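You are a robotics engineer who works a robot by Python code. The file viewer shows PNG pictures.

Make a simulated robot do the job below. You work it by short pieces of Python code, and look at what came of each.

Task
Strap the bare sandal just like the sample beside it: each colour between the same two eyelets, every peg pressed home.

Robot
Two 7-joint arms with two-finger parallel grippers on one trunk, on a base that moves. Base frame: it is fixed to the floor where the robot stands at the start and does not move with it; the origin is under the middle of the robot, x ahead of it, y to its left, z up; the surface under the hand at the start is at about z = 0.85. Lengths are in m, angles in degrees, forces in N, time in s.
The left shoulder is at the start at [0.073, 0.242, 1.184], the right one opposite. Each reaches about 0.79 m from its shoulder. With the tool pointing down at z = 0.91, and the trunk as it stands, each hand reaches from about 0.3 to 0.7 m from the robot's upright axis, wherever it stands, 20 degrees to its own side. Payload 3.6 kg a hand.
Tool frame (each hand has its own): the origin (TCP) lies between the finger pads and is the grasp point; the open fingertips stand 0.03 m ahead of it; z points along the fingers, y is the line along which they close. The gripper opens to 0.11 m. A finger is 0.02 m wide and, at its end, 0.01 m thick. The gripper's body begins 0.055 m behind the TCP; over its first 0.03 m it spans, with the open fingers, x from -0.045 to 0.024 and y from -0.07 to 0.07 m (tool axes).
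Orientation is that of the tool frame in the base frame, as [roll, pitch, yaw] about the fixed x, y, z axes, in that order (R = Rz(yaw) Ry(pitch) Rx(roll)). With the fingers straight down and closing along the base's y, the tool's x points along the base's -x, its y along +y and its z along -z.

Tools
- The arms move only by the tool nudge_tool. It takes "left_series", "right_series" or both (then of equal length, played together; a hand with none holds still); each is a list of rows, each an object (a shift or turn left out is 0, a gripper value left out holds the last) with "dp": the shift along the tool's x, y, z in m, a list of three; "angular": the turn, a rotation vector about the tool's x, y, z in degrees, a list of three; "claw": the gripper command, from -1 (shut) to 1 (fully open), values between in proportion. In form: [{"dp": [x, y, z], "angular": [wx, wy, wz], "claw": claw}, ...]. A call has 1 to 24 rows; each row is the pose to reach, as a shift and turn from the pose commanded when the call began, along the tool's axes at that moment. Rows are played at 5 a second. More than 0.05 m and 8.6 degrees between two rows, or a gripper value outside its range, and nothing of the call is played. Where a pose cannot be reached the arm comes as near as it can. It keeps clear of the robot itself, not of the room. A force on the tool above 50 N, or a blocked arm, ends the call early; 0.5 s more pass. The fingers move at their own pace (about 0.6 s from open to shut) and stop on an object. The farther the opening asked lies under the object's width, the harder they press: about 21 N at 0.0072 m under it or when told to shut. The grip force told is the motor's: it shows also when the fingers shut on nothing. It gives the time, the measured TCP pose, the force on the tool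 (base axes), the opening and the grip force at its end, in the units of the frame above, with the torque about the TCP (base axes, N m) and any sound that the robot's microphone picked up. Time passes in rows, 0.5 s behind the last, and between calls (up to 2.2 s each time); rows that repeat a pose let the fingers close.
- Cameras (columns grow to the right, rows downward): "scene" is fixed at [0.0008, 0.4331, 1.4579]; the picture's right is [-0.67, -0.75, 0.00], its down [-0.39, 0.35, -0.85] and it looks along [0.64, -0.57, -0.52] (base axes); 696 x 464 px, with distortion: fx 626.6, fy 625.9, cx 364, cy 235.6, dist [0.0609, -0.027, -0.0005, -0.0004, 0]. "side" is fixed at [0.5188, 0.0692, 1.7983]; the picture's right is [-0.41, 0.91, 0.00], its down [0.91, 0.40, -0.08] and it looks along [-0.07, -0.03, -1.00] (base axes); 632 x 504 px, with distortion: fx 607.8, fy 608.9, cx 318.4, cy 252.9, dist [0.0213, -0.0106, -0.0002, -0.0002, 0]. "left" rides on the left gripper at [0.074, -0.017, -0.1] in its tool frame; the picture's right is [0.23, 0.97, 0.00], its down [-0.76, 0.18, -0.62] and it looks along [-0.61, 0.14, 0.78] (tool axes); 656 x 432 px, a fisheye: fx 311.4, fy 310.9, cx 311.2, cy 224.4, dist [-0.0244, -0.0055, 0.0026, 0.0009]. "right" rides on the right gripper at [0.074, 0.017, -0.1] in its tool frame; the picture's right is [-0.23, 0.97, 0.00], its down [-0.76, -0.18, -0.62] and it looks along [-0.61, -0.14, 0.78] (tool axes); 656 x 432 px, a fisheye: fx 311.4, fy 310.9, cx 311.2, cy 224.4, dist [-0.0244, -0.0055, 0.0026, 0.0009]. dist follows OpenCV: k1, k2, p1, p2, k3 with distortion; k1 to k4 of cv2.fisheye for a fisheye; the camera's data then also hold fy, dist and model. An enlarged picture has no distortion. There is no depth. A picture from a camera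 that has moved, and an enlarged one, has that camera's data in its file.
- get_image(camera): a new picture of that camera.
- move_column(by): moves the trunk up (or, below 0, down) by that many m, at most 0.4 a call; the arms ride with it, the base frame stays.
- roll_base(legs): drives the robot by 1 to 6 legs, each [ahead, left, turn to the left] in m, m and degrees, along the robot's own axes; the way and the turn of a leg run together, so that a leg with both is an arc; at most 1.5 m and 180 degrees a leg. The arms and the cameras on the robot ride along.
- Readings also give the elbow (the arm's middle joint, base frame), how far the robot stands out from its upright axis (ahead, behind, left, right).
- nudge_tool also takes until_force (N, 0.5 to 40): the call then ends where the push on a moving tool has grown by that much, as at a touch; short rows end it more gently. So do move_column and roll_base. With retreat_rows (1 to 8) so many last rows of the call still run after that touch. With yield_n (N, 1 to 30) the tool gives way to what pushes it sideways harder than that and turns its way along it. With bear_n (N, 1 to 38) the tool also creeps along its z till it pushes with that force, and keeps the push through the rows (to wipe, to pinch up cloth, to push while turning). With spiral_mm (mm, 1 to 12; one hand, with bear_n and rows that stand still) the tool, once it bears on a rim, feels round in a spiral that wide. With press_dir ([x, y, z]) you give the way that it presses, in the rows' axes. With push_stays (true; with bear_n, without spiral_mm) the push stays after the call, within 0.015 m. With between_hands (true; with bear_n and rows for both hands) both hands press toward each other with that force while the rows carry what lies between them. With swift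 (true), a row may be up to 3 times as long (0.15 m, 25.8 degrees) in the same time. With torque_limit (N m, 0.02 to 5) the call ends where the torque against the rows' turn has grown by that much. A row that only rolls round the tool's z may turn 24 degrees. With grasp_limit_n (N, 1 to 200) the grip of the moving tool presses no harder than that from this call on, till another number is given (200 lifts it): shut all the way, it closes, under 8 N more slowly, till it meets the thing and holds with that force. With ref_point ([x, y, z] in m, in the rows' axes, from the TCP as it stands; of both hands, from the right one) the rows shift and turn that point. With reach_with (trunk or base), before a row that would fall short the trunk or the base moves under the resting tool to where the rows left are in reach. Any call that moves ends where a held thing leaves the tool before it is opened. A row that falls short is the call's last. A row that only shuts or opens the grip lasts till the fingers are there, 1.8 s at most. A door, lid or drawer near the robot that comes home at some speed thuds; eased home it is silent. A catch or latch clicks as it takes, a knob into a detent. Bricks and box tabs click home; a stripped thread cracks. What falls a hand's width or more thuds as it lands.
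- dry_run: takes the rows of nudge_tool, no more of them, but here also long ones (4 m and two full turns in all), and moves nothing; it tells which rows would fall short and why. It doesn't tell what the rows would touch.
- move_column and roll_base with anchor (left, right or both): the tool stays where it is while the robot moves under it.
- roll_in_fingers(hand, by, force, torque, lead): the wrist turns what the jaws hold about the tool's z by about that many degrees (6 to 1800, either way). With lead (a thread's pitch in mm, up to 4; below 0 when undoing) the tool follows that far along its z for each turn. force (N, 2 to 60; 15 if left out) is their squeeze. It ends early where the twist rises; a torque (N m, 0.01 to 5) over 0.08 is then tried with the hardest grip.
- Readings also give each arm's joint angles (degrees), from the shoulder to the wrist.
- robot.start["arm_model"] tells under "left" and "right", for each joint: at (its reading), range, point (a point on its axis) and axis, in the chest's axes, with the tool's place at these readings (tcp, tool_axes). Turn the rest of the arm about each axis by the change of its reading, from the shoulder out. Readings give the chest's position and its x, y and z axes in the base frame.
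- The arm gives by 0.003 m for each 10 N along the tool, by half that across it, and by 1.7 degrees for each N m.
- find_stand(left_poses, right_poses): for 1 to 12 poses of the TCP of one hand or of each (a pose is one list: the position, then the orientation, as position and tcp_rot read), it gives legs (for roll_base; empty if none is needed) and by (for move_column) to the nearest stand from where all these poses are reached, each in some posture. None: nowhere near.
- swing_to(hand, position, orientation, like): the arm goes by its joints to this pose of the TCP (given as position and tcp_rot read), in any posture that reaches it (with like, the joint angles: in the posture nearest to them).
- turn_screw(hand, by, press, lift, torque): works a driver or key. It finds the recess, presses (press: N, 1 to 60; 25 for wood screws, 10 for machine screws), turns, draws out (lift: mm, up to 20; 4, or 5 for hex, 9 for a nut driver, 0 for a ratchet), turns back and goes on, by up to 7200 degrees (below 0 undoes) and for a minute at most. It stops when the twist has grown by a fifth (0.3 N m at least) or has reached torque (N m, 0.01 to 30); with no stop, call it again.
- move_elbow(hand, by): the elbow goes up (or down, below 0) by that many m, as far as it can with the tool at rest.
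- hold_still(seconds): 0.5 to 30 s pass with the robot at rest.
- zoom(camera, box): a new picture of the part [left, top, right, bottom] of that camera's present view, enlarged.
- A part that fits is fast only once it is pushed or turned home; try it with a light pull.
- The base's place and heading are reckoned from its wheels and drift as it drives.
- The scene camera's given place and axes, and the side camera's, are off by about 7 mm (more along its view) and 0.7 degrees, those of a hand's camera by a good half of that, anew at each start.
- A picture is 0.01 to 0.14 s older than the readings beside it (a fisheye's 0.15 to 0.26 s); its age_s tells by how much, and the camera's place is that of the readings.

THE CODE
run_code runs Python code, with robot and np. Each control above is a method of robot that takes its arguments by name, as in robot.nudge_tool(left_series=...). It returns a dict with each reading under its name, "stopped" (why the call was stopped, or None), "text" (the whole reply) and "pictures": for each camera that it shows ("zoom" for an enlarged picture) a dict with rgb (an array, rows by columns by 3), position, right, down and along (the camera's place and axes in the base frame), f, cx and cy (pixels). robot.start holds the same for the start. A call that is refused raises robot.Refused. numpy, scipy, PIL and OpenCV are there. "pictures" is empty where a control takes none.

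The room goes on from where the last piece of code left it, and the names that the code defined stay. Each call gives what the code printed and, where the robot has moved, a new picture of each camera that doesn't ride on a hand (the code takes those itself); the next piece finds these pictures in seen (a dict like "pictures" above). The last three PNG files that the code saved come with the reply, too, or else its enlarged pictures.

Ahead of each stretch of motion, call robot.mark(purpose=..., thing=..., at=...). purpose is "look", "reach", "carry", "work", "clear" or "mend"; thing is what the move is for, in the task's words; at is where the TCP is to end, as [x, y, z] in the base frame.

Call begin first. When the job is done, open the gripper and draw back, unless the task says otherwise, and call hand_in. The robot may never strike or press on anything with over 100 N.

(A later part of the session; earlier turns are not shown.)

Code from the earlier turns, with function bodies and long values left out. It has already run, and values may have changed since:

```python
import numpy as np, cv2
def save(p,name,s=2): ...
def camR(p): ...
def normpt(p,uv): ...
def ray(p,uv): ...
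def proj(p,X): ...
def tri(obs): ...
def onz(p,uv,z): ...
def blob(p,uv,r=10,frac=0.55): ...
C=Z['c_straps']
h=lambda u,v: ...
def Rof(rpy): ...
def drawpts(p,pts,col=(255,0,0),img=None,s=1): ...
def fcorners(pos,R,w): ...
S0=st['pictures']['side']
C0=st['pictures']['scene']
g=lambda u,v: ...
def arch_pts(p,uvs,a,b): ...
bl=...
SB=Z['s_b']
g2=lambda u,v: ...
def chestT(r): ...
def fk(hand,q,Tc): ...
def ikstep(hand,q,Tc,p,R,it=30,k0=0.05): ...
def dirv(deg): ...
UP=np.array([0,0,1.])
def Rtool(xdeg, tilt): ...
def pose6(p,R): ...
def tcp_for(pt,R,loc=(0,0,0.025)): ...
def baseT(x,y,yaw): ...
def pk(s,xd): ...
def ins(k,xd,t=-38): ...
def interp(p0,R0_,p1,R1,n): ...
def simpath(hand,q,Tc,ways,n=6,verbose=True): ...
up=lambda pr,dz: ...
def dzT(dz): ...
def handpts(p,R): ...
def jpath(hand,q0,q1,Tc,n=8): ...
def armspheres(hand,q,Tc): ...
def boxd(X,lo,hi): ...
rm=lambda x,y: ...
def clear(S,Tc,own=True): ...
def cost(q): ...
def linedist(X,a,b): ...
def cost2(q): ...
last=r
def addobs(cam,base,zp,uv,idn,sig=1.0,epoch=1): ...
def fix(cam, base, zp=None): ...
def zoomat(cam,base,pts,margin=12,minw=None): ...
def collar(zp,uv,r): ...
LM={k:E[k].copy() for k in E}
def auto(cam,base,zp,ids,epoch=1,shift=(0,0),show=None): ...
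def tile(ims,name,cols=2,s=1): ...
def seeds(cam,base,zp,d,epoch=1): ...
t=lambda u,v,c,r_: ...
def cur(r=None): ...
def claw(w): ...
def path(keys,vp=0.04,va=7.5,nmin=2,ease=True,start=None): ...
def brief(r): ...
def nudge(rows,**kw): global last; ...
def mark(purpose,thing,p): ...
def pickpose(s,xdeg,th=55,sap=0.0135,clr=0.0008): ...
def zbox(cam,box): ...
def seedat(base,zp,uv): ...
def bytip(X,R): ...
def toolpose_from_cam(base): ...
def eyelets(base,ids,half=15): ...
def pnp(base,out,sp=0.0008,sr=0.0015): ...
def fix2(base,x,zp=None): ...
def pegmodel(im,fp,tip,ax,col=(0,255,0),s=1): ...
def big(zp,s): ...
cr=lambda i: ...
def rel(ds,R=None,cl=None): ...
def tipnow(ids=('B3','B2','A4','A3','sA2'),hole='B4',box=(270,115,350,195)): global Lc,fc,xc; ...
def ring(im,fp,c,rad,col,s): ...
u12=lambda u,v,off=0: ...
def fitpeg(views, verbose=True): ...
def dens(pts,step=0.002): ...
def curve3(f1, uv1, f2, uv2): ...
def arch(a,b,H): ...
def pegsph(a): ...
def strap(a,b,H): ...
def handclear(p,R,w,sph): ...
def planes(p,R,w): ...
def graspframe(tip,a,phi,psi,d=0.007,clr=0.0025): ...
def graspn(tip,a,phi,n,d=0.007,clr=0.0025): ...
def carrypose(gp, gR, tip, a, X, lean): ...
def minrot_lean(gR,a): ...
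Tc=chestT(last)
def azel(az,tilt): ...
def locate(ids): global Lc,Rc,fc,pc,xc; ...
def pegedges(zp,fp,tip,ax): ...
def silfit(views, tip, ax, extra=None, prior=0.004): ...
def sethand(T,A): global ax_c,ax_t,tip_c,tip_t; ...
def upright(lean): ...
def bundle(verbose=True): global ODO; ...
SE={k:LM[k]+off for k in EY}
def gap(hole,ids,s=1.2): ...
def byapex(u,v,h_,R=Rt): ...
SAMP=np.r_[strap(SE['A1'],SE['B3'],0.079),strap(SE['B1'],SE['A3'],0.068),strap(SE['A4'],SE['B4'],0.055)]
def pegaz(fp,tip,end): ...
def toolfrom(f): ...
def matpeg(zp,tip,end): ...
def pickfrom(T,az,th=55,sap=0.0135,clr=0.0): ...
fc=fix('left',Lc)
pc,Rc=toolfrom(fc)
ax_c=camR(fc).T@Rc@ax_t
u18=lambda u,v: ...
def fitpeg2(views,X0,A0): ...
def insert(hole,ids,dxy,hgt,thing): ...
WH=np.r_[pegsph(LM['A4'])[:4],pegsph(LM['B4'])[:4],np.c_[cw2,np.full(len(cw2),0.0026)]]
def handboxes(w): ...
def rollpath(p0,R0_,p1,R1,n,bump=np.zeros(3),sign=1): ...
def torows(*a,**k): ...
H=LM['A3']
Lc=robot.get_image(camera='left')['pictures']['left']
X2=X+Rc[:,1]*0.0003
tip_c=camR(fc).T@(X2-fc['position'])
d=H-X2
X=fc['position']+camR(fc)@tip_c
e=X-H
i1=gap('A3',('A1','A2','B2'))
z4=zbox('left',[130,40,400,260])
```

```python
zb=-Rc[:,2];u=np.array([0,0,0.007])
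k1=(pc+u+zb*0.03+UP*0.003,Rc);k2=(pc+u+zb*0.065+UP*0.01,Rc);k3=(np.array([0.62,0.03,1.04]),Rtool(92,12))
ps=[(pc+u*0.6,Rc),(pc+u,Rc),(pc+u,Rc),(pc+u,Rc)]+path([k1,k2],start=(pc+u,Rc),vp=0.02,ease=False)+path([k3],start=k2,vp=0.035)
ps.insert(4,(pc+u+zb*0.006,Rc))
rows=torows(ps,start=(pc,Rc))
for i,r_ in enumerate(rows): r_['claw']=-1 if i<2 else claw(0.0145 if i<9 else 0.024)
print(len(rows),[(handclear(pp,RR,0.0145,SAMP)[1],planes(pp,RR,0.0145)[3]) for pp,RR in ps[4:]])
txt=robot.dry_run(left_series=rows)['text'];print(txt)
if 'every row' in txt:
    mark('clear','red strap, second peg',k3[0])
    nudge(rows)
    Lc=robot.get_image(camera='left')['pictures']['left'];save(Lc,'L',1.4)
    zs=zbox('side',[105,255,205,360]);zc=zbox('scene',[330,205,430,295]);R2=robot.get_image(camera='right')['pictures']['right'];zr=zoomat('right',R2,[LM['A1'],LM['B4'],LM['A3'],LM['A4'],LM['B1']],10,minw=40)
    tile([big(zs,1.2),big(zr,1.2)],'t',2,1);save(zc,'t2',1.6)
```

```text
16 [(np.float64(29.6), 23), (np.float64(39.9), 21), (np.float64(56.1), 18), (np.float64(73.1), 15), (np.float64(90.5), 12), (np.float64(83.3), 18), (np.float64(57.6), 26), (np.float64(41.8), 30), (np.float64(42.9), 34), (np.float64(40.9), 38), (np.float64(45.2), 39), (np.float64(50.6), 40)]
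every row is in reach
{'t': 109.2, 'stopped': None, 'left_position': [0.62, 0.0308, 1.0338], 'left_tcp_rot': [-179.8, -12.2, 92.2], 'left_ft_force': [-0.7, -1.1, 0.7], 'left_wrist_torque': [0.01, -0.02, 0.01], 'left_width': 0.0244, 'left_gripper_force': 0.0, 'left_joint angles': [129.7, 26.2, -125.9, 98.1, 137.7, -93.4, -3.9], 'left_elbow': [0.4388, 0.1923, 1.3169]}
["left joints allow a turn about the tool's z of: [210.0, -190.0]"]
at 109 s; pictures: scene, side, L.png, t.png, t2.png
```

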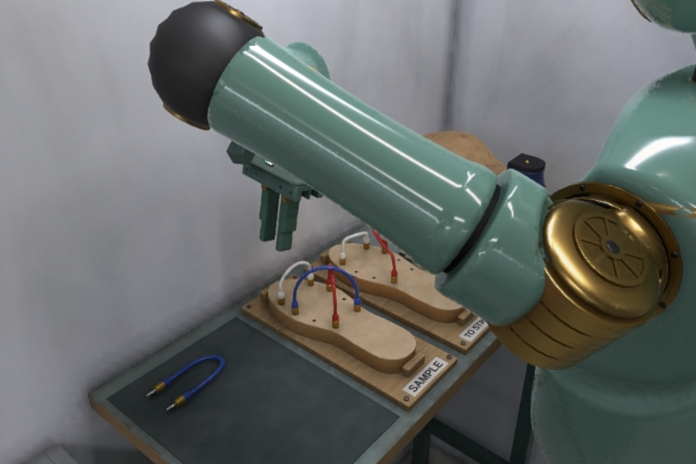

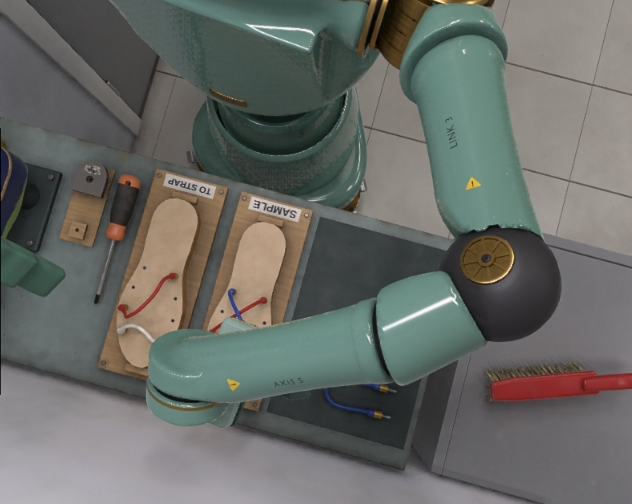

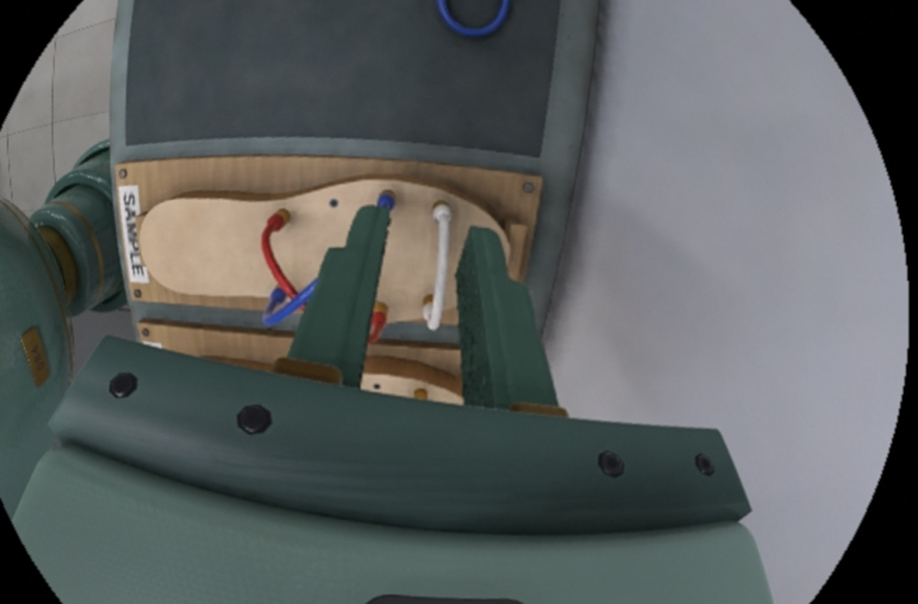

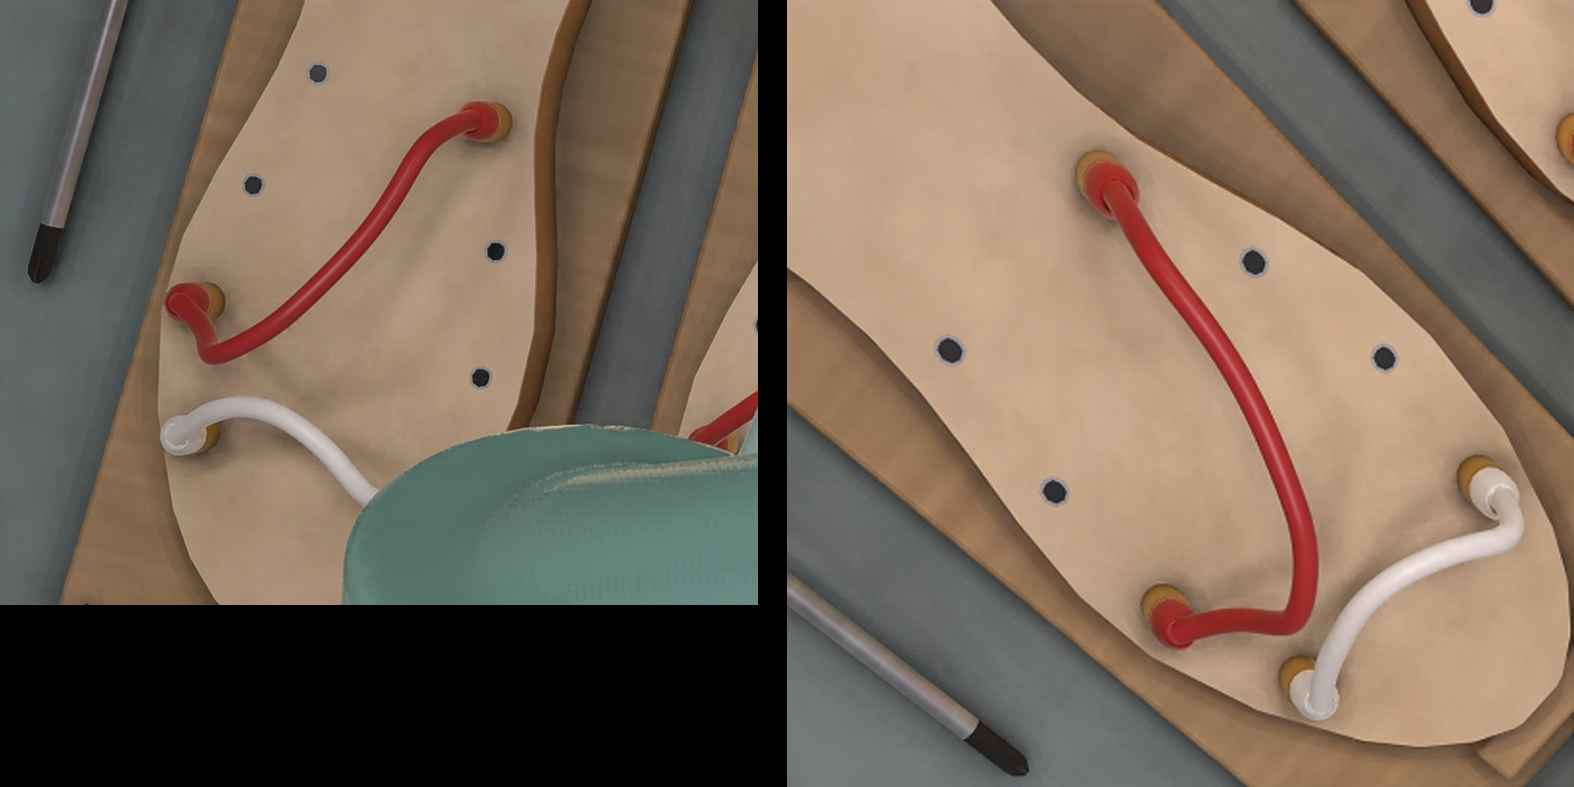

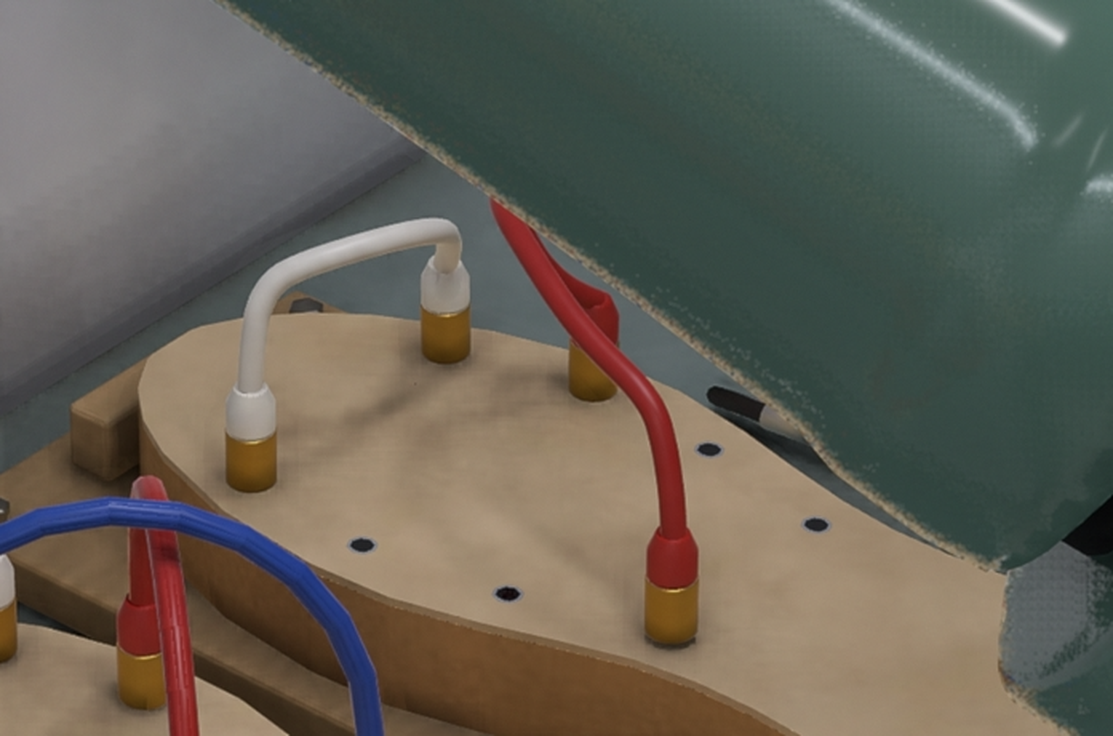

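```python
ims=[]
for k in('B1','A3','B4','A4'):
    z=zoomat('scene',C0,[LM[k]+[0,0,0.008]],5,minw=40);f=fix('scene',C0,z);uv=proj(f,LM[k]+[0,0,0.008])[0]
    s=4;im=big(z,s)
    for hgt,col in((0,(0,255,0)),(0.012,(0,255,0))): ring(im,f,LM[k]+[0,0,hgt],0.0052,col,s)
    u,v=(uv*s).astype(int);ims.append(im[v-250:v+250,u-190:u+190])
tile(ims,'t',4,1)
fs=fix('side',S0,zs);fr=fix('right',R2,zr)
print([np.round((onz(fr,u12(*uv,787),0.888)-LM[k])*1000,1) for k,uv in{'A1':(950,350),'A2':(1055,492),'B2':(1253,262),'B3':(1384,358)}.items()])
cr3=curve3(fs,[u12(*x) for x in[(474,120),(445,130),(415,160),(385,210),(340,265),(290,315),(245,345),(215,354),(203,330),(178,298)]],fr,[u12(*x,787) for x in[(1117,190),(1135,228),(1165,280),(1215,350),(1260,425),(1295,510),(1305,570),(1293,620),(1240,622),(1180,632)]])
print(np.round((cr3[::7]-LM['A1'])*1000,1))
```

```text
[array([0.6, 0.2, 0. ]), array([0.7, 0.2, 0. ]), array([ 0.6, -0.1,  0. ]), array([ 0.6, -0.1, -0. ])]
[[-6.5 47.6 23.7]
 [ 2.  44.4 42.6]
 [13.9 43.1 46. ]
 [25.9 42.3 49.6]
 [37.2 40.  54.5]
 [48.6 36.4 56.3]
 [58.8 31.  57.1]
 [68.1 21.5 54.6]
 [62.4  4.9 33.2]]
at 109 s; pictures: t.png
```

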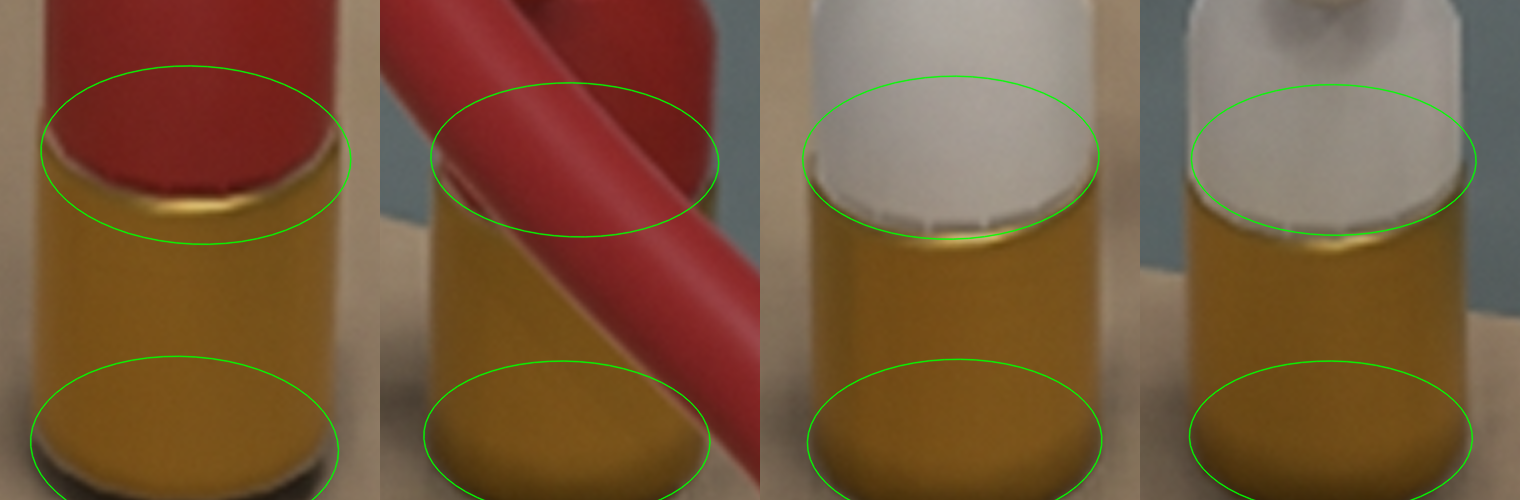

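```python
RED=np.r_[pegsph(LM['B1'])[:4],pegsph(LM['A3'])[:4],np.c_[cr3,np.full(len(cr3),0.0026)]]
def bendpt(pts,axs):
    A=np.c_[axs[4],-axs[5]];t=np.linalg.lstsq(A,pts[5]-pts[4],rcond=None)[0];B=np.c_[axs[5],-axs[6]];t2=np.linalg.lstsq(B,pts[6]-pts[5],rcond=None)[0]
    return pts[4]+axs[4]*t[0],pts[5]+axs[5]*t2[0]
def wristclear(q,sph):
    p,R,pts,axs=fk('left',q,Tc);b5,b6=bendpt(pts,axs)
    S_=[np.r_[b6,0.05],np.r_[b5,0.05],np.r_[(b5+b6)/2,0.05]]+[np.r_[b5+(pts[3]-b5)*t,0.052] for t in(0.2,0.4,0.7,1)];S_=np.array(S_)
    D=np.linalg.norm(S_[:,None,:3]-sph[None,:,:3],axis=2)-S_[:,None,3]-sph[None,:,3];return np.round(D.min(1)*1000),b5,b6
q=last['left_joint angles'];_,b5,b6=wristclear(q,SAMP);print(b5,b6,proj(fix('side',S0),[b5,b6]),proj(fix('scene',C0),[b5,b6]))
fB=fix('side',S0,SB);Tb=onz(fB,g2(726,282),0.8584);print(Tb,pegaz(fB,g2(726,282),g2(535,232)))
azb=pegaz(fB,g2(726,282),g2(535,232))
cb_=curve3(fB,[g2(*x) for x in[(535,232),(380,195),(260,176),(170,205),(136,280),(165,360),(260,410),(380,435),(483,452)]],fix('scene',C0,C),[h(*x) for x in[(385,520),(490,440),(565,375),(600,320),(600,285),(560,268),(490,272),(390,320),(245,420)]])
print(np.round(cb_[::10],3));blue=np.c_[cb_,np.full(len(cb_),0.0026)]
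for th_ in(45,48,50,52,55):
    gp,gR=pickfrom(Tb,azb,th_,0.02*np.cos(np.radians(th_))+0.0022)
    w,qs=simpath('left',q,Tc,[('a',(gp+[0,0,0.03],gR)),('g',(gp,gR))],verbose=False)
    print(th_,round(w*1000,1),np.round(qs[-1]),wristclear(qs[-1],SAMP)[0],handclear(gp,gR,0.022,SAMP),handclear(gp,gR,0.01,blue))
```

```text
[ 0.6213 -0.0106  1.2196] [ 0.6213 -0.0106  1.2196] [[188.2686 374.6533]
 [188.2726 374.6552]] [[293.4185  79.6149]
 [293.4163  79.6248]]
[0.5855 0.2348 0.8584] 99.42450151296083
[[0.591 0.2   0.857]
 [0.595 0.185 0.856]
 [0.597 0.17  0.858]
 [0.6   0.155 0.859]
 [0.608 0.141 0.864]
 [0.623 0.137 0.857]
 [0.637 0.144 0.855]
 [0.641 0.158 0.855]
 [0.639 0.173 0.856]
 [0.636 0.188 0.856]
 [0.632 0.202 0.858]]
45 0.0 [  96.   37. -118.   93.  113. -128.   22.] [ 27.  27.  27.  68. 120. 202. 287.] ('ring', np.float64(22.1)) ('tip-', np.float64(2.3))
48 0.0 [  96.   35. -120.   92.  114. -130.   24.] [ 17.  17.  17.  58. 110. 193. 278.] ('ring', np.float64(11.3)) ('tip-', np.float64(2.4))
50 0.0 [  97.   34. -121.   91.  115. -131.   26.] [ 10.  10.  10.  51. 103. 187. 272.] ('ring', np.float64(4.0)) ('tip-', np.float64(2.4))
52 0.0 [  97.   32. -122.   90.  116. -132.   27.] [  4.   4.   4.  44.  97. 180. 266.] ('ring', np.float64(-3.0)) ('tip-', np.float64(2.4))
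55 0.0 [  97.   30. -124.   89.  118. -134.   29.] [ -6.  -6.  -6.  34.  87. 171. 256.] ('ring', np.float64(-3.0)) ('tip-', np.float64(2.4))
at 109 s; pictures: none, as the robot has not moved
```

```python
p,R,pts,axs=fk('left',last['left_joint angles'],Tc);a6=axs[5]*np.sign(-axs[5]@R[:,2]);print('now a6',a6)
im=big(seen['side'],2);im2=big(seen['scene'],2)
for d in(0,0.03,0.06):
    X=b6+a6*d
    for I,f in((im,fix('side',S0)),(im2,fix('scene',C0))):
        uv=proj(f,X)[0]*2;rr=0.045/np.linalg.norm(X-f['position'])*f['f']*2;cv2.circle(I,(int(uv[0]),int(uv[1])),int(rr),(255,0,0),1)
tile([im[500:1000,150:750],im2[0:500,350:950]],'t',2,1)
for th_ in(44,46,48):
    gp,gR=pickfrom(Tb,azb,th_,0.02*np.cos(np.radians(th_))+0.0022)
    w,qs=simpath('left',q,Tc,[('a',(gp+[0,0,0.03],gR)),('g',(gp,gR))],verbose=False)
    p,R,pts,axs=fk('left',qs[-1],Tc);a6=axs[5]*np.sign(-axs[5]@R[:,2]);w6=bendpt(pts,axs)[1]
    print(th_,a6,w6,[round((np.linalg.norm(SAMP[:,:3]-(w6+a6*d),axis=1)-SAMP[:,3]).min()*1000-48) for d in(0,0.03,0.06)],[round((np.linalg.norm(SAMP[:,:3]-(gp-gR[:,2]*d),axis=1)-SAMP[:,3]).min()*1000-48) for d in(0.11,0.14,0.17)])
```

```text
now a6 [-0.8554 -0.1975  0.4788]
44 [-0.7767 -0.2536  0.5766] [0.6143 0.0613 1.0183] [32, 38, 51] [48, 36, 31]
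46 [-0.7672 -0.2569  0.5877] [0.6152 0.0561 1.0132] [25, 31, 44] [44, 31, 25]
48 [-0.7571 -0.2617  0.5986] [0.616  0.0512 1.0078] [19, 24, 37] [41, 26, 19]
at 109 s; pictures: t.png
```

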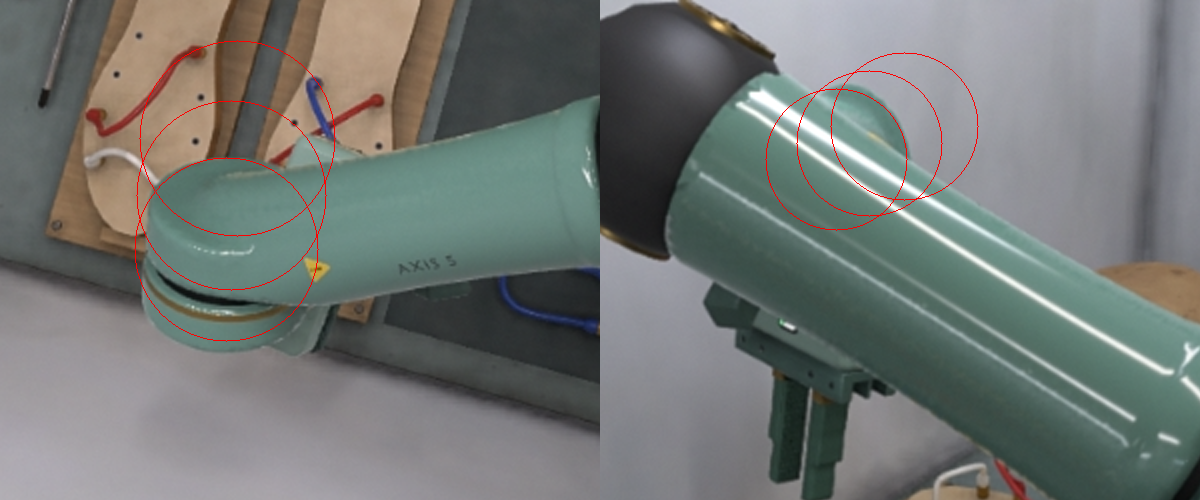

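```python
import inspect
r1=robot.get_image(camera='scene'); r2=robot.get_image(camera='side'); r3=robot.get_image(camera='left')
from PIL import Image
Image.fromarray(r1['pictures']['scene']['rgb']).save('a_scene.png')
Image.fromarray(r2['pictures']['side']['rgb']).save('a_side.png')
Image.fromarray(r3['pictures']['left']['rgb']).save('a_left.png')
print(r3['text'])
```

```text
taken
at 109 s; pictures: a_scene.png, a_side.png, a_left.png
```

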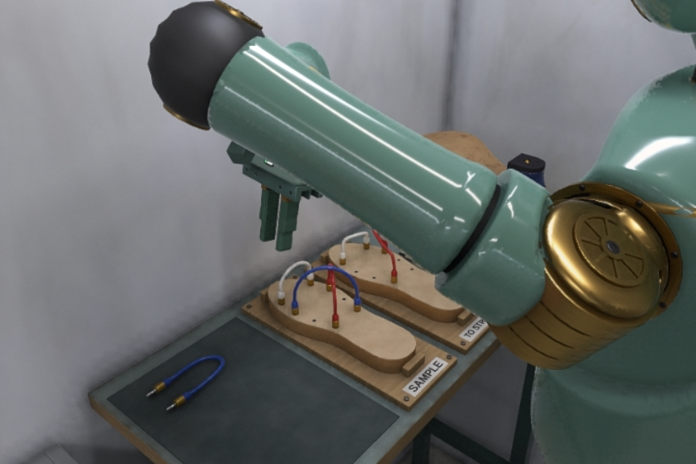

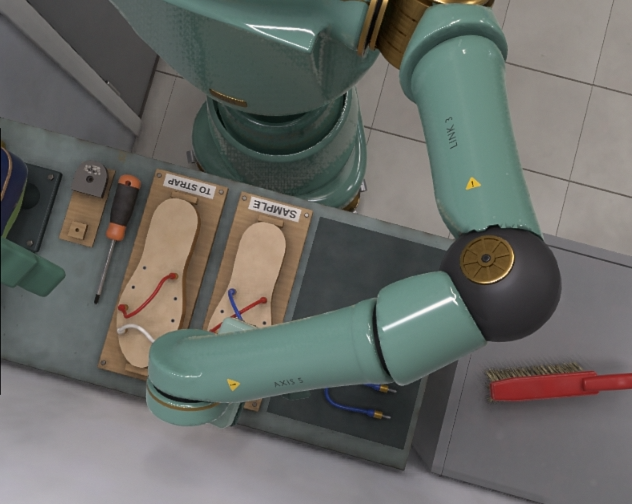

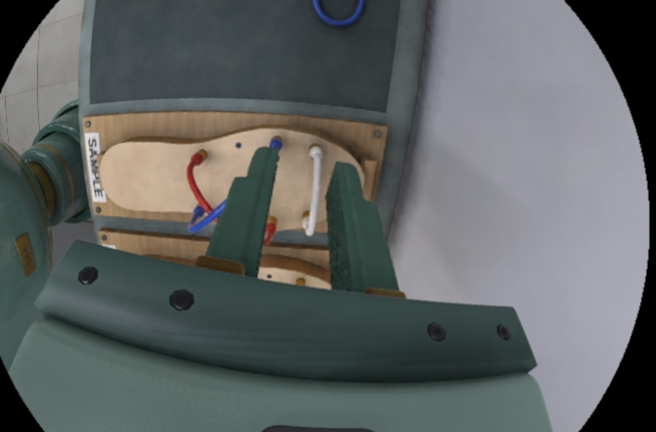

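```python
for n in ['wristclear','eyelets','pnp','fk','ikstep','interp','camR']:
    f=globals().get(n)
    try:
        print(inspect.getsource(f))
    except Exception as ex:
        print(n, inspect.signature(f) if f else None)
print(Tb,azb); print(np.round(np.array(blue),4)); print(LM); print(last.keys()); print(last['text'])
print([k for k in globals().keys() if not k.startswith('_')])
```

```text
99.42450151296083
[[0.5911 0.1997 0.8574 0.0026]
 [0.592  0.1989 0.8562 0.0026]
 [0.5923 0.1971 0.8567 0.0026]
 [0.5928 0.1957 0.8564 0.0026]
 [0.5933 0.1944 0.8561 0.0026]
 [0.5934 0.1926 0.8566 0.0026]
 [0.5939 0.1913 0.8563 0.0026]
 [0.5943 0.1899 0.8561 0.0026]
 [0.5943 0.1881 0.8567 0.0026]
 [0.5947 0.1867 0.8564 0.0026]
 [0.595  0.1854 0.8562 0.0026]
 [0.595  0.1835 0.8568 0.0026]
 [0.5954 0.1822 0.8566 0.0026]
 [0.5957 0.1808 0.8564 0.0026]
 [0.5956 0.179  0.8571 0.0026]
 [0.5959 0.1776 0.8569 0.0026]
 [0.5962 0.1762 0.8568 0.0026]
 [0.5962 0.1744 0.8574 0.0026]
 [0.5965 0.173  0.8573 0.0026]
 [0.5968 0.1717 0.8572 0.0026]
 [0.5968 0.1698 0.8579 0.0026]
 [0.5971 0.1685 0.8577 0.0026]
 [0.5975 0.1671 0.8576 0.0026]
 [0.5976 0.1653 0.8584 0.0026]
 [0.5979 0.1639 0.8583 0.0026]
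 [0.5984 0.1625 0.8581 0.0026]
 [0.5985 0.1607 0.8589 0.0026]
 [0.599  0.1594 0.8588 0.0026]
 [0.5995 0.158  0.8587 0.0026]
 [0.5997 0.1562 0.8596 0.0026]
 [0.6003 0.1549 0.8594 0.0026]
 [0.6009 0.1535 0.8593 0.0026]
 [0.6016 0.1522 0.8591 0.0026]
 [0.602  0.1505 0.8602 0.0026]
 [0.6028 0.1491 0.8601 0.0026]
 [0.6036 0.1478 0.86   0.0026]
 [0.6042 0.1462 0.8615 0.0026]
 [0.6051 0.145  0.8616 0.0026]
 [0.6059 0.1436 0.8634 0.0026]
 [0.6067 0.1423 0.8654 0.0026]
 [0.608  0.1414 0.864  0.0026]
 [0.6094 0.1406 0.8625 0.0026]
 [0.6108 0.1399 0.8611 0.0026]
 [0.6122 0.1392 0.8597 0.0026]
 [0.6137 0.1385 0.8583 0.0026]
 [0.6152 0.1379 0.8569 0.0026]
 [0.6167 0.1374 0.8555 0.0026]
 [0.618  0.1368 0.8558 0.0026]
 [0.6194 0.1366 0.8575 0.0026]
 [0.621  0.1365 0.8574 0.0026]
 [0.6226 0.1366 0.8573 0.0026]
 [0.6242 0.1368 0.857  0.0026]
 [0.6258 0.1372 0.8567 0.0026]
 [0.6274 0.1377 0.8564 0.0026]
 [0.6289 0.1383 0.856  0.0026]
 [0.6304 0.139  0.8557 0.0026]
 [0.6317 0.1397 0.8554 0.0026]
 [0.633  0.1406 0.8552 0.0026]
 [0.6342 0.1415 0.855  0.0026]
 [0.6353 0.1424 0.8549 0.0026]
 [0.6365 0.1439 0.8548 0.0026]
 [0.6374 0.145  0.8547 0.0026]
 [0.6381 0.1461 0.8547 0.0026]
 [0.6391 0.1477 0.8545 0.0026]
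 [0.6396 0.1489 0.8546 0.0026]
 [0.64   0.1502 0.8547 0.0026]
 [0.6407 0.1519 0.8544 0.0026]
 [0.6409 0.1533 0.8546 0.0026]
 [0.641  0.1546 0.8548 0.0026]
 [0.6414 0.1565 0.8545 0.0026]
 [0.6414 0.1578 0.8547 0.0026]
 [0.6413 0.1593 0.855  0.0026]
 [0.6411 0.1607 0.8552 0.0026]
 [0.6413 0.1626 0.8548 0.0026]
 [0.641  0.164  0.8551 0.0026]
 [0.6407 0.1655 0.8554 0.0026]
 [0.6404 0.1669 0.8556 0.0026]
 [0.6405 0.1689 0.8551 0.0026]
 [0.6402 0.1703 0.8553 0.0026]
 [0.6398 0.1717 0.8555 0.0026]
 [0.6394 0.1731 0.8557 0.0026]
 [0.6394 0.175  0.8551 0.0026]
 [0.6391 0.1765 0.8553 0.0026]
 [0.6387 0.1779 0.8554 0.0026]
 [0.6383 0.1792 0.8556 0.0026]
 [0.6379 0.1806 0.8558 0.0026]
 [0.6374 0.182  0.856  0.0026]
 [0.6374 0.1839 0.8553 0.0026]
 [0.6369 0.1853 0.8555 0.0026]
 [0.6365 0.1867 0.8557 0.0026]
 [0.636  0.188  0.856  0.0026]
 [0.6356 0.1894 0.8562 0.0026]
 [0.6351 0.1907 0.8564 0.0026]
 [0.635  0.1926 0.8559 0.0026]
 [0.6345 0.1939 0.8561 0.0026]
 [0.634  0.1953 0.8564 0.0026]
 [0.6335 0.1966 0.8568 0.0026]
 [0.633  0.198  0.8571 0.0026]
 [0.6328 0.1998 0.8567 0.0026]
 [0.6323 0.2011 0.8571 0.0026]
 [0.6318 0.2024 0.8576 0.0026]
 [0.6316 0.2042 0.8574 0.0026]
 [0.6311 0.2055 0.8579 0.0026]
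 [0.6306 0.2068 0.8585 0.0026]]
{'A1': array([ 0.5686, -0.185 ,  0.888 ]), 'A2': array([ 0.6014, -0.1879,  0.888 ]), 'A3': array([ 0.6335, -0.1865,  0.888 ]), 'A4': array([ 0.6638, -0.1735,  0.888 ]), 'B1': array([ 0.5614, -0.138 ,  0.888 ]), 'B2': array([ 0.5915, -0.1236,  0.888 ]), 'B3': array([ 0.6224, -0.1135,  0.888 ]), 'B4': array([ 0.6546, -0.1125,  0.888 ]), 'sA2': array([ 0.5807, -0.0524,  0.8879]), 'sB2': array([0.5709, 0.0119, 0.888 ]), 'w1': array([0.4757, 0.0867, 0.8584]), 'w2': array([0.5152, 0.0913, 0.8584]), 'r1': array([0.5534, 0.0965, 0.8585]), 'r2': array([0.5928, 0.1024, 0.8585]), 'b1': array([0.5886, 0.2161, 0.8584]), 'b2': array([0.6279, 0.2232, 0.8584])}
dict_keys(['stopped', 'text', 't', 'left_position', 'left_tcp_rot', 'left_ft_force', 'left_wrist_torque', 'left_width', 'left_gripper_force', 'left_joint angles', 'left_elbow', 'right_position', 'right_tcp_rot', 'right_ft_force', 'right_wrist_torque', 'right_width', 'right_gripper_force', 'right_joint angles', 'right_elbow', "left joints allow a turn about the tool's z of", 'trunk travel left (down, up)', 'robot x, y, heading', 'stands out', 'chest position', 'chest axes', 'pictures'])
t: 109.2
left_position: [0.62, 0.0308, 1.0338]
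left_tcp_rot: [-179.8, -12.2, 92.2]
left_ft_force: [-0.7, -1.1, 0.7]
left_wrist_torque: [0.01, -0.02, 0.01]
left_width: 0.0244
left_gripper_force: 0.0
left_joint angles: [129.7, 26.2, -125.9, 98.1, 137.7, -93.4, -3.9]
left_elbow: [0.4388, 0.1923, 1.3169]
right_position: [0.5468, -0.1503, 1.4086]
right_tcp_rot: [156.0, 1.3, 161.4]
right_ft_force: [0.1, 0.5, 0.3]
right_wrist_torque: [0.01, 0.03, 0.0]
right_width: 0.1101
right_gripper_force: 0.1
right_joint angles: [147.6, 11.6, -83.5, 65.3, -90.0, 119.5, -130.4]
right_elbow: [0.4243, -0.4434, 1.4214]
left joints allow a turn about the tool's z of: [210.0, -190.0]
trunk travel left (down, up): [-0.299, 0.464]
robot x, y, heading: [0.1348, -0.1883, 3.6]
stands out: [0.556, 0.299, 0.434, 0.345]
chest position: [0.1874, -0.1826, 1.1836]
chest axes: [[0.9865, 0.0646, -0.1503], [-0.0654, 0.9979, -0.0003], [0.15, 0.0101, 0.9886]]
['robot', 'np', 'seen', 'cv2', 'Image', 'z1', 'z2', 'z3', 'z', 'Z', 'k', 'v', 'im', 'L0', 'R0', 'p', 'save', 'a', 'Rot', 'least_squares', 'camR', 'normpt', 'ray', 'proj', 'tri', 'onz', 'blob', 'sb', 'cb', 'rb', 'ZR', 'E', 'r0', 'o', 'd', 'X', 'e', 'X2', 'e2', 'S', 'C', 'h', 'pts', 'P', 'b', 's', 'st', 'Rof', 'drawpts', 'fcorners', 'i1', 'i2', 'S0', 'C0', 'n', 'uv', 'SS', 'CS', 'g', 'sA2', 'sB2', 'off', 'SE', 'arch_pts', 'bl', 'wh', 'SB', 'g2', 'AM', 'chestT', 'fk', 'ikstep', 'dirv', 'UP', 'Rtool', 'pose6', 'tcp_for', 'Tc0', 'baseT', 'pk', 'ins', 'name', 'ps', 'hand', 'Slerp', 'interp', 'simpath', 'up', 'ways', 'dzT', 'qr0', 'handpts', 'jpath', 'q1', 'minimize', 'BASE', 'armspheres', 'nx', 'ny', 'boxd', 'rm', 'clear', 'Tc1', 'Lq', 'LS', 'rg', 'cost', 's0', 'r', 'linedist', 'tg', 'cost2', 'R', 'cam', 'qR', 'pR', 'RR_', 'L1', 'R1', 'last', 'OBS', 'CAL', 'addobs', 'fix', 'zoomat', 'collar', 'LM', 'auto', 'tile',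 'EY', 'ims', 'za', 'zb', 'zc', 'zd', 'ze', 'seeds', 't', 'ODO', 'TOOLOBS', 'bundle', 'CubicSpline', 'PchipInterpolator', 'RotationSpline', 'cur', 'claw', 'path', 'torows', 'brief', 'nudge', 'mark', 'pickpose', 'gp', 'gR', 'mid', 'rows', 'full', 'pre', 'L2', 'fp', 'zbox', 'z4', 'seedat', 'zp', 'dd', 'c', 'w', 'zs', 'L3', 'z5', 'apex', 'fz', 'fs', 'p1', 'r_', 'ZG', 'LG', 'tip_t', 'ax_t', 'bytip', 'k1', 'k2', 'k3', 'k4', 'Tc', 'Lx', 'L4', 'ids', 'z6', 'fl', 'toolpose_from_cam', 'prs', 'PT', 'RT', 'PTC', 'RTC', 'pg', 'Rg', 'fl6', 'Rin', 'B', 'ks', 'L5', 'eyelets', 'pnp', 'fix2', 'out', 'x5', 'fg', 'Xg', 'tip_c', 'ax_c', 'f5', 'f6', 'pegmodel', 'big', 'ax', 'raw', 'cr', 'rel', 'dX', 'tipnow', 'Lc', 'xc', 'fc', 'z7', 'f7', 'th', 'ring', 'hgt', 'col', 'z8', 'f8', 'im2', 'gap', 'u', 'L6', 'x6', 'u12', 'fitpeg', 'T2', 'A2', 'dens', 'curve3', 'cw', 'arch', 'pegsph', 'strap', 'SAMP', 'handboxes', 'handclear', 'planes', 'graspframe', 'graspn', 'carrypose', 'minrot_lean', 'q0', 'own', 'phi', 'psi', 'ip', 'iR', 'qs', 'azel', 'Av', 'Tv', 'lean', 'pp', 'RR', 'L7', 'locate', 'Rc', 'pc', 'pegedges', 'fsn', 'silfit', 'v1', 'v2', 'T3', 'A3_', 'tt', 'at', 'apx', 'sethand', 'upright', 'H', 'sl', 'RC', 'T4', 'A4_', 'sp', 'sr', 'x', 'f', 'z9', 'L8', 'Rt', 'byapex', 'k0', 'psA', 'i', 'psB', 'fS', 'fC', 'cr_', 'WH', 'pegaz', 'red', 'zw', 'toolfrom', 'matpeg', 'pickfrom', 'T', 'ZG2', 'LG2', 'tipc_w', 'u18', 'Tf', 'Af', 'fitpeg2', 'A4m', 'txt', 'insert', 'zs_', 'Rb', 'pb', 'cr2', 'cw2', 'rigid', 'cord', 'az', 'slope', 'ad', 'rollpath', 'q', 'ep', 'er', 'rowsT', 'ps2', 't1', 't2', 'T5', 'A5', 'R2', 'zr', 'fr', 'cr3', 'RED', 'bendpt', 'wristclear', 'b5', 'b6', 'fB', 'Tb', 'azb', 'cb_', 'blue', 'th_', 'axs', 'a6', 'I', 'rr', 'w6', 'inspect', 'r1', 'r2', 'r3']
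at 109 s; pictures: none, as the robot has not moved
```

```python
C1=r1['pictures']['scene'];S1=r2['pictures']['side']
za=zbox('scene',[130,335,250,425]);zb=zbox('scene',[255,215,425,340]);zc=zbox('side',[105,250,200,365])
tile([big(za,1),big(zb,1),big(zc,1)],'t',cols=2)
print(za['rgb'].shape,zb['rgb'].shape,zc['rgb'].shape)
print(np.round(np.array(bl)-[0,0,0.888],3) if isinstance(bl,(list,np.ndarray)) else bl)
print(np.round(cr3[::6]-[0,0,0.888],4))
print(np.linalg.norm(np.diff(np.array(blue)[:,:3],axis=0),axis=1).sum(), np.linalg.norm(np.diff(cr3,axis=0),axis=1).sum())
print(SE)
```

```text
(460, 696, 3) (460, 696, 3) (504, 632, 3)
[[ 0.614  0.021 -0.011]
 [ 0.614  0.02   0.012]
 [ 0.613  0.019  0.031]
 [ 0.61   0.015  0.043]
 [ 0.605  0.009  0.055]
 [ 0.599  0.001  0.063]
 [ 0.593 -0.007  0.068]
 [ 0.586 -0.017  0.069]
 [ 0.579 -0.026  0.067]
 [ 0.572 -0.035  0.062]
 [ 0.566 -0.043  0.054]
 [ 0.562 -0.048  0.043]
 [ 0.559 -0.052  0.031]
 [ 0.559 -0.052  0.012]
 [ 0.559 -0.052 -0.011]]
[[ 0.5621 -0.1374  0.0237]
 [ 0.5689 -0.1402  0.0413]
 [ 0.5789 -0.1417  0.0452]
 [ 0.5893 -0.1423  0.0471]
 [ 0.5992 -0.1435  0.0517]
 [ 0.609  -0.1459  0.0551]
 [ 0.6188 -0.1493  0.0565]
 [ 0.6273 -0.1539  0.0571]
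 [ 0.6365 -0.1622  0.0539]
 [ 0.6348 -0.1801  0.0214]]
0.17035647528756936 0.17620819259291196
{'A1': array([ 0.5479, -0.0495,  0.888 ]), 'A2': array([ 0.5807, -0.0524,  0.888 ]), 'A3': array([ 0.6128, -0.051 ,  0.888 ]), 'A4': array([ 0.6431, -0.038 ,  0.888 ]), 'B1': array([ 0.5407, -0.0025,  0.888 ]), 'B2': array([0.5708, 0.0119, 0.888 ]), 'B3': array([0.6017, 0.022 , 0.888 ]), 'B4': array([0.6339, 0.023 , 0.888 ])}
at 109 s; pictures: t.png
```

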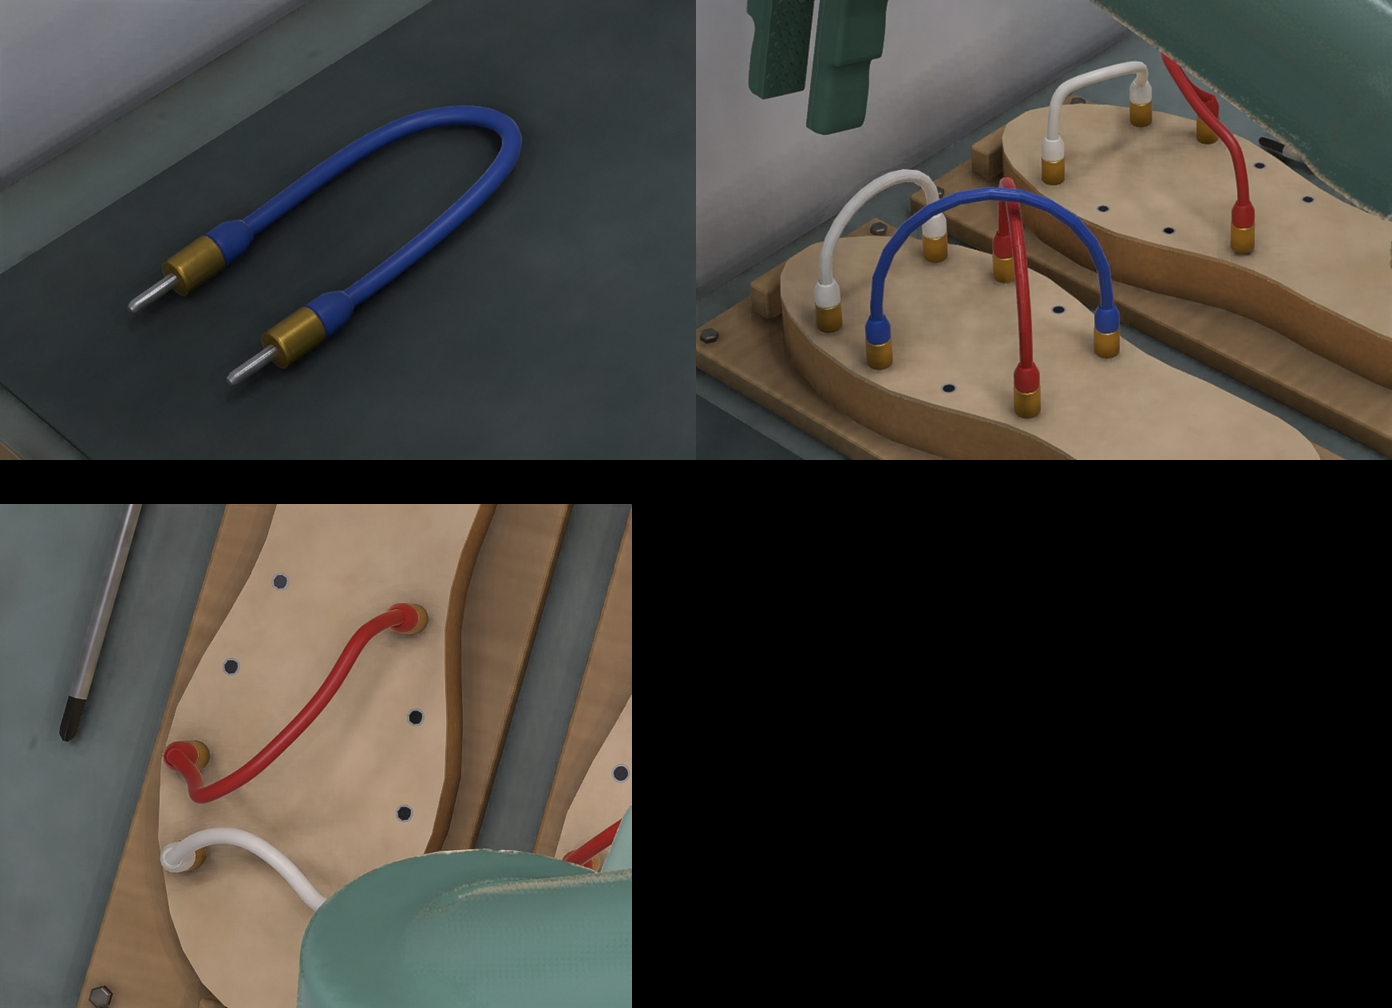

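```python
WH=np.array(WH);RED=np.array(RED);SAMP=np.array(SAMP);blue=np.array(blue)
print(WH.shape,RED.shape,SAMP.shape, WH[:,2].max()-.888, RED[:,2].max()-.888, SAMP[:,2].max()-.888)
def inspose(hole,phi,lean,depth=0.0137,d=0.006,clr=0.0025):
    tip=LM[hole]-UP*depth;a=-UP
    R=Rtool(lean,-phi)
    if phi>=0:
        apex=tip-a*(0.0137+clr+0.02*np.sin(np.radians(phi)))-dirv(lean)*d
        return apex-R@np.array([-0.01,0,0.03]),R
    else:
        apex=tip-a*(0.0137+clr+0.02*np.sin(np.radians(-phi)))+dirv(lean)*d
        return apex-R@np.array([0.01,0,0.03]),R
for hole in('B3','A1'):
  print(hole)
  for phi in(10,20,30,38,45,-20,-35,-45):
    s_=''
    for lean in range(0,360,20):
        p_,R_=inspose(hole,phi,lean)
        cl=[handclear(p_,R_,0.012,x_)[1] for x_ in(SAMP,WH,RED)]+[planes(p_,R_,0.012)[3]]
        s_+=' %3d%s'%(min(cl),'SWRw'[int(np.argmin(cl))])
    print('%4d'%phi,s_)
  print('    ',''.join(' %4d'%l for l in range(0,360,20)))
```

```text
(66, 4) (67, 4) (156, 4) 0.04956913769887017 0.05705130645783563 0.07895180251486578
B3
  10  -11w  -5w   0W   1W   6W   6W   9W  13R  11R   6R   1R   0R   5R   3W  -2W  -1W   0W -10w
  20  -34w -27w  -8w   1W   6W   7W   9W  13W   8S   5R  -2R  -2R  -2R  -1R  -2W  -2W  -6w -30w
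  30  -51w -44w -31w  -7w   1S  -2S   1S   3S  -1S   2S  -2R  -2R  -2R  -2R  -2W  -2W -18w -45w
  38  -61w -57w -50w -21w  -3S  -3S  -2S  -3S  -3S  -1S  -2R  -2R  -2R  -2R  -2W  -2W -25w -54w
  45  -72w -73w -64w -31w  -3S  -3S  -3S  -3S  -3S  -2S  -2R  -2R  -2R  -2R  -2W  -2W -36w -66w
 -20    5R  -2R  -2R  -2R  -1R  -2W  -2W  -2W  -4w  -3w  -4w  -3w   1W   6W   0S   0S   3S   8S
 -35    0S  -2R  -2R  -2R  -2R  -2W  -2W -20w -45w -48w -49w -43w -16w  -3S  -3S  -3S  -3S  -3S
 -45   -2S  -2R  -2R  -2R  -2R  -2W  -2W -36w -66w -72w -73w -64w -31w  -3S  -3S  -3S  -3S  -3S
         0   20   40   60   80  100  120  140  160  180  200  220  240  260  280  300  320  340
A1
  10   18R  12R  10R  14R  19R  14R  10R  12R  17R  20R  22R  25R  28R  33R  34R  29R  24R  20R
  20   14R   9R   5R   7R   6S   6R   5R  10R  16R  21R  24R  25R  28R  33R  36R  31R  24R  19R
  30    8R   2R   0R   0R  -3S   0R   0R   9R  15R  22R  25R  25R  28R  33R  36R  30R  21R  14R
  38    2R  -2R  -2R  -3S  -3S  -2R  -2R   8R  15R  22R  25R  25R  28R  33R  36R  30R  19R  10w
  45   -8w  -9w  -2R  -3S  -3S  -3S  -2R   7R  15R  23R  25R  25R  28R  33R  36R  29R  18R  -2w
 -20   21R  24R  25R  28R  33R  36R  31R  24R  19R  14R   9R   5R   7R  11R   6R   5R  10R  16R
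 -35   22R  25R  25R  28R  33R  36R  30R  19R  13R   5R  -1R  -2R  -2R  -2R  -2R  -1R   8R  15R
 -45   23R  25R  25R  28R  33R  36R  29R  18R  -2w  -8w  -9w  -2W  -2R  -2R  -2R  -2R   7R  15R
         0   20   40   60   80  100  120  140  160  180  200  220  240  260  280  300  320  340
at 109 s; pictures: none, as the robot has not moved
```

```python
TH=46
gp,gR=pickfrom(Tb,azb,TH,0.02*np.cos(np.radians(TH))+0.0022)
print(gp)
Tc=chestT(last) if callable(chestT) else Tc
q0=np.array(last['left_joint angles'],float)
p0,R0_=cur()
pre=gp+UP*0.025
mid=(np.array([0.603,0.135,0.99]),Rtool(96,32))
ps=path([mid,(pre,gR)],vp=0.035,va=7)
q=q0.copy()
for p_,R_ in ps+[(gp,gR)]:
    q,ep,er,pts=ikstep('left',q,Tc,p_,R_,it=30)
    print(np.round(p_,3),handclear(p_,R_,0.024,SAMP),wristclear(q,SAMP)[0],planes(p_,R_,0.024)[2:],np.round(q).astype(int),round(ep*1000,1))
rows=torows(ps,w=0.022)
print(robot.dry_run(left_series=torows(ps+[(gp,gR)],w=0.022))['text'])
```

```text
[0.5927 0.191  0.8812]
[0.617 0.048 1.031] ('tip-', np.float64(52.1)) [198. 198. 198. 211. 236. 289. 354.] ('wall', 40) [ 122   32 -115   99  135 -107    5] 0.0
[0.612 0.079 1.021] ('tip-', np.float64(72.2)) [184. 184. 184. 199. 226. 282. 349.] ('wall', 41) [ 118   35 -113  100  133 -116   10] 0.0
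[0.608 0.108 1.008] ('motor', np.float64(72.5)) [164. 164. 164. 183. 215. 276. 347.] ('wall', 41) [ 116   37 -114  101  131 -121   14] 0.0
[0.603 0.135 0.99 ] ('motor', np.float64(62.8)) [139. 139. 139. 164. 200. 268. 342.] ('wall', 42) [ 114   38 -116  102  128 -125   17] 0.0
[0.599 0.158 0.967] ('motor', np.float64(59.4)) [110. 110. 110. 140. 182. 255. 333.] ('wall', 42) [ 111   38 -118  101  125 -127   19] 0.0
[0.596 0.176 0.94 ] ('motor', np.float64(49.3)) [ 79.  79.  79. 114. 160. 238. 319.] ('wall', 43) [ 106   38 -119   99  121 -129   21] 0.0
[0.594 0.187 0.917] ('motor', np.float64(45.1)) [ 54.  54.  54.  92. 141. 222. 305.] ('wall', 42) [ 102   38 -119   97  118 -130   23] 0.0
[0.593 0.191 0.906] ('ring', np.float64(36.5)) [ 43.  43.  43.  82. 133. 214. 298.] ('wall', 42) [ 100   37 -119   95  117 -131   24] 0.0
[0.593 0.191 0.881] ('ring', np.float64(18.5)) [ 23.  23.  23.  64. 116. 199. 283.] ('wall', 42) [  96   37 -117   93  113 -130   23] 0.0
every row is in reach
at 109 s; pictures: scene, side
```

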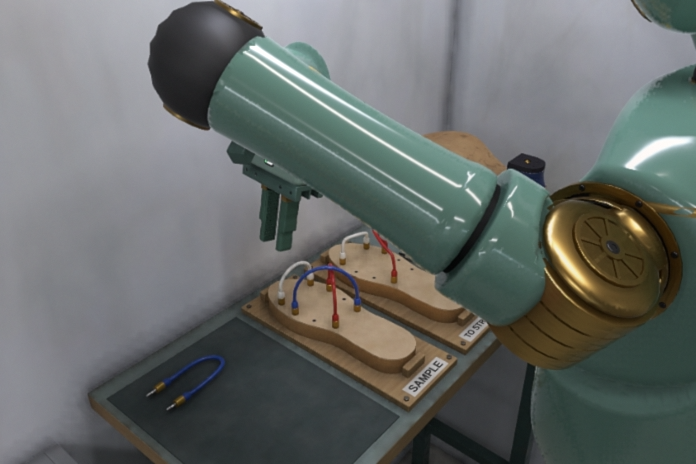

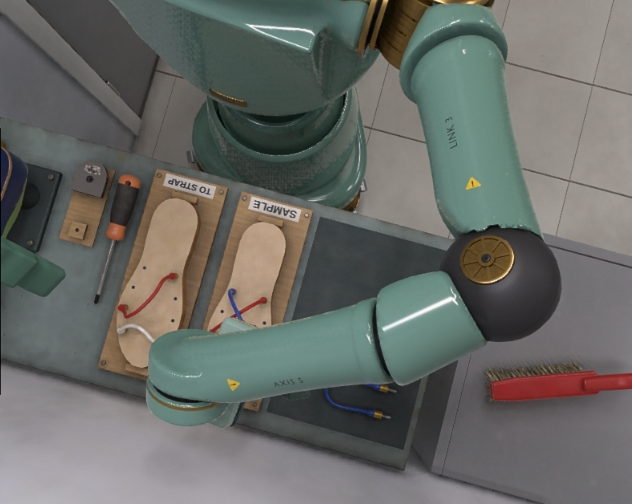

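```python
mark('reach','blue strap peg',pre)
nudge(rows,until_force=None) if False else nudge(rows)
Lc=robot.get_image(camera='left')['pictures']['left']
zb_=zbox('left',[240,115,390,255])
tile([big(zb_,1.2),Lc['rgb']],'t')
print(zb_['rgb'].shape)
print(proj(fix('left',Lc,zb_),[Tb,Tb-dirv(azb)*0.0362])*1.2)
```

```text
{'t': 111.3, 'stopped': None, 'left_position': [0.5914, 0.1881, 0.9058], 'left_tcp_rot': [179.6, -46.2, 99.7], 'left_ft_force': [0.5, -0.1, 0.9], 'left_wrist_torque': [0.0, 0.03, 0.02], 'left_width': 0.0225, 'left_gripper_force': 0.0, 'left_joint angles': [107.1, 33.6, -129.2, 96.1, 117.2, -121.0, 20.7], 'left_elbow': [0.4518, 0.2342, 1.204]}
["left joints allow a turn about the tool's z of: [210.0, -160.0]"]
(656, 656, 3)
[[355.5437 203.2495]
 [305.0983 511.7158]]
at 111 s; pictures: scene, side, t.png
```

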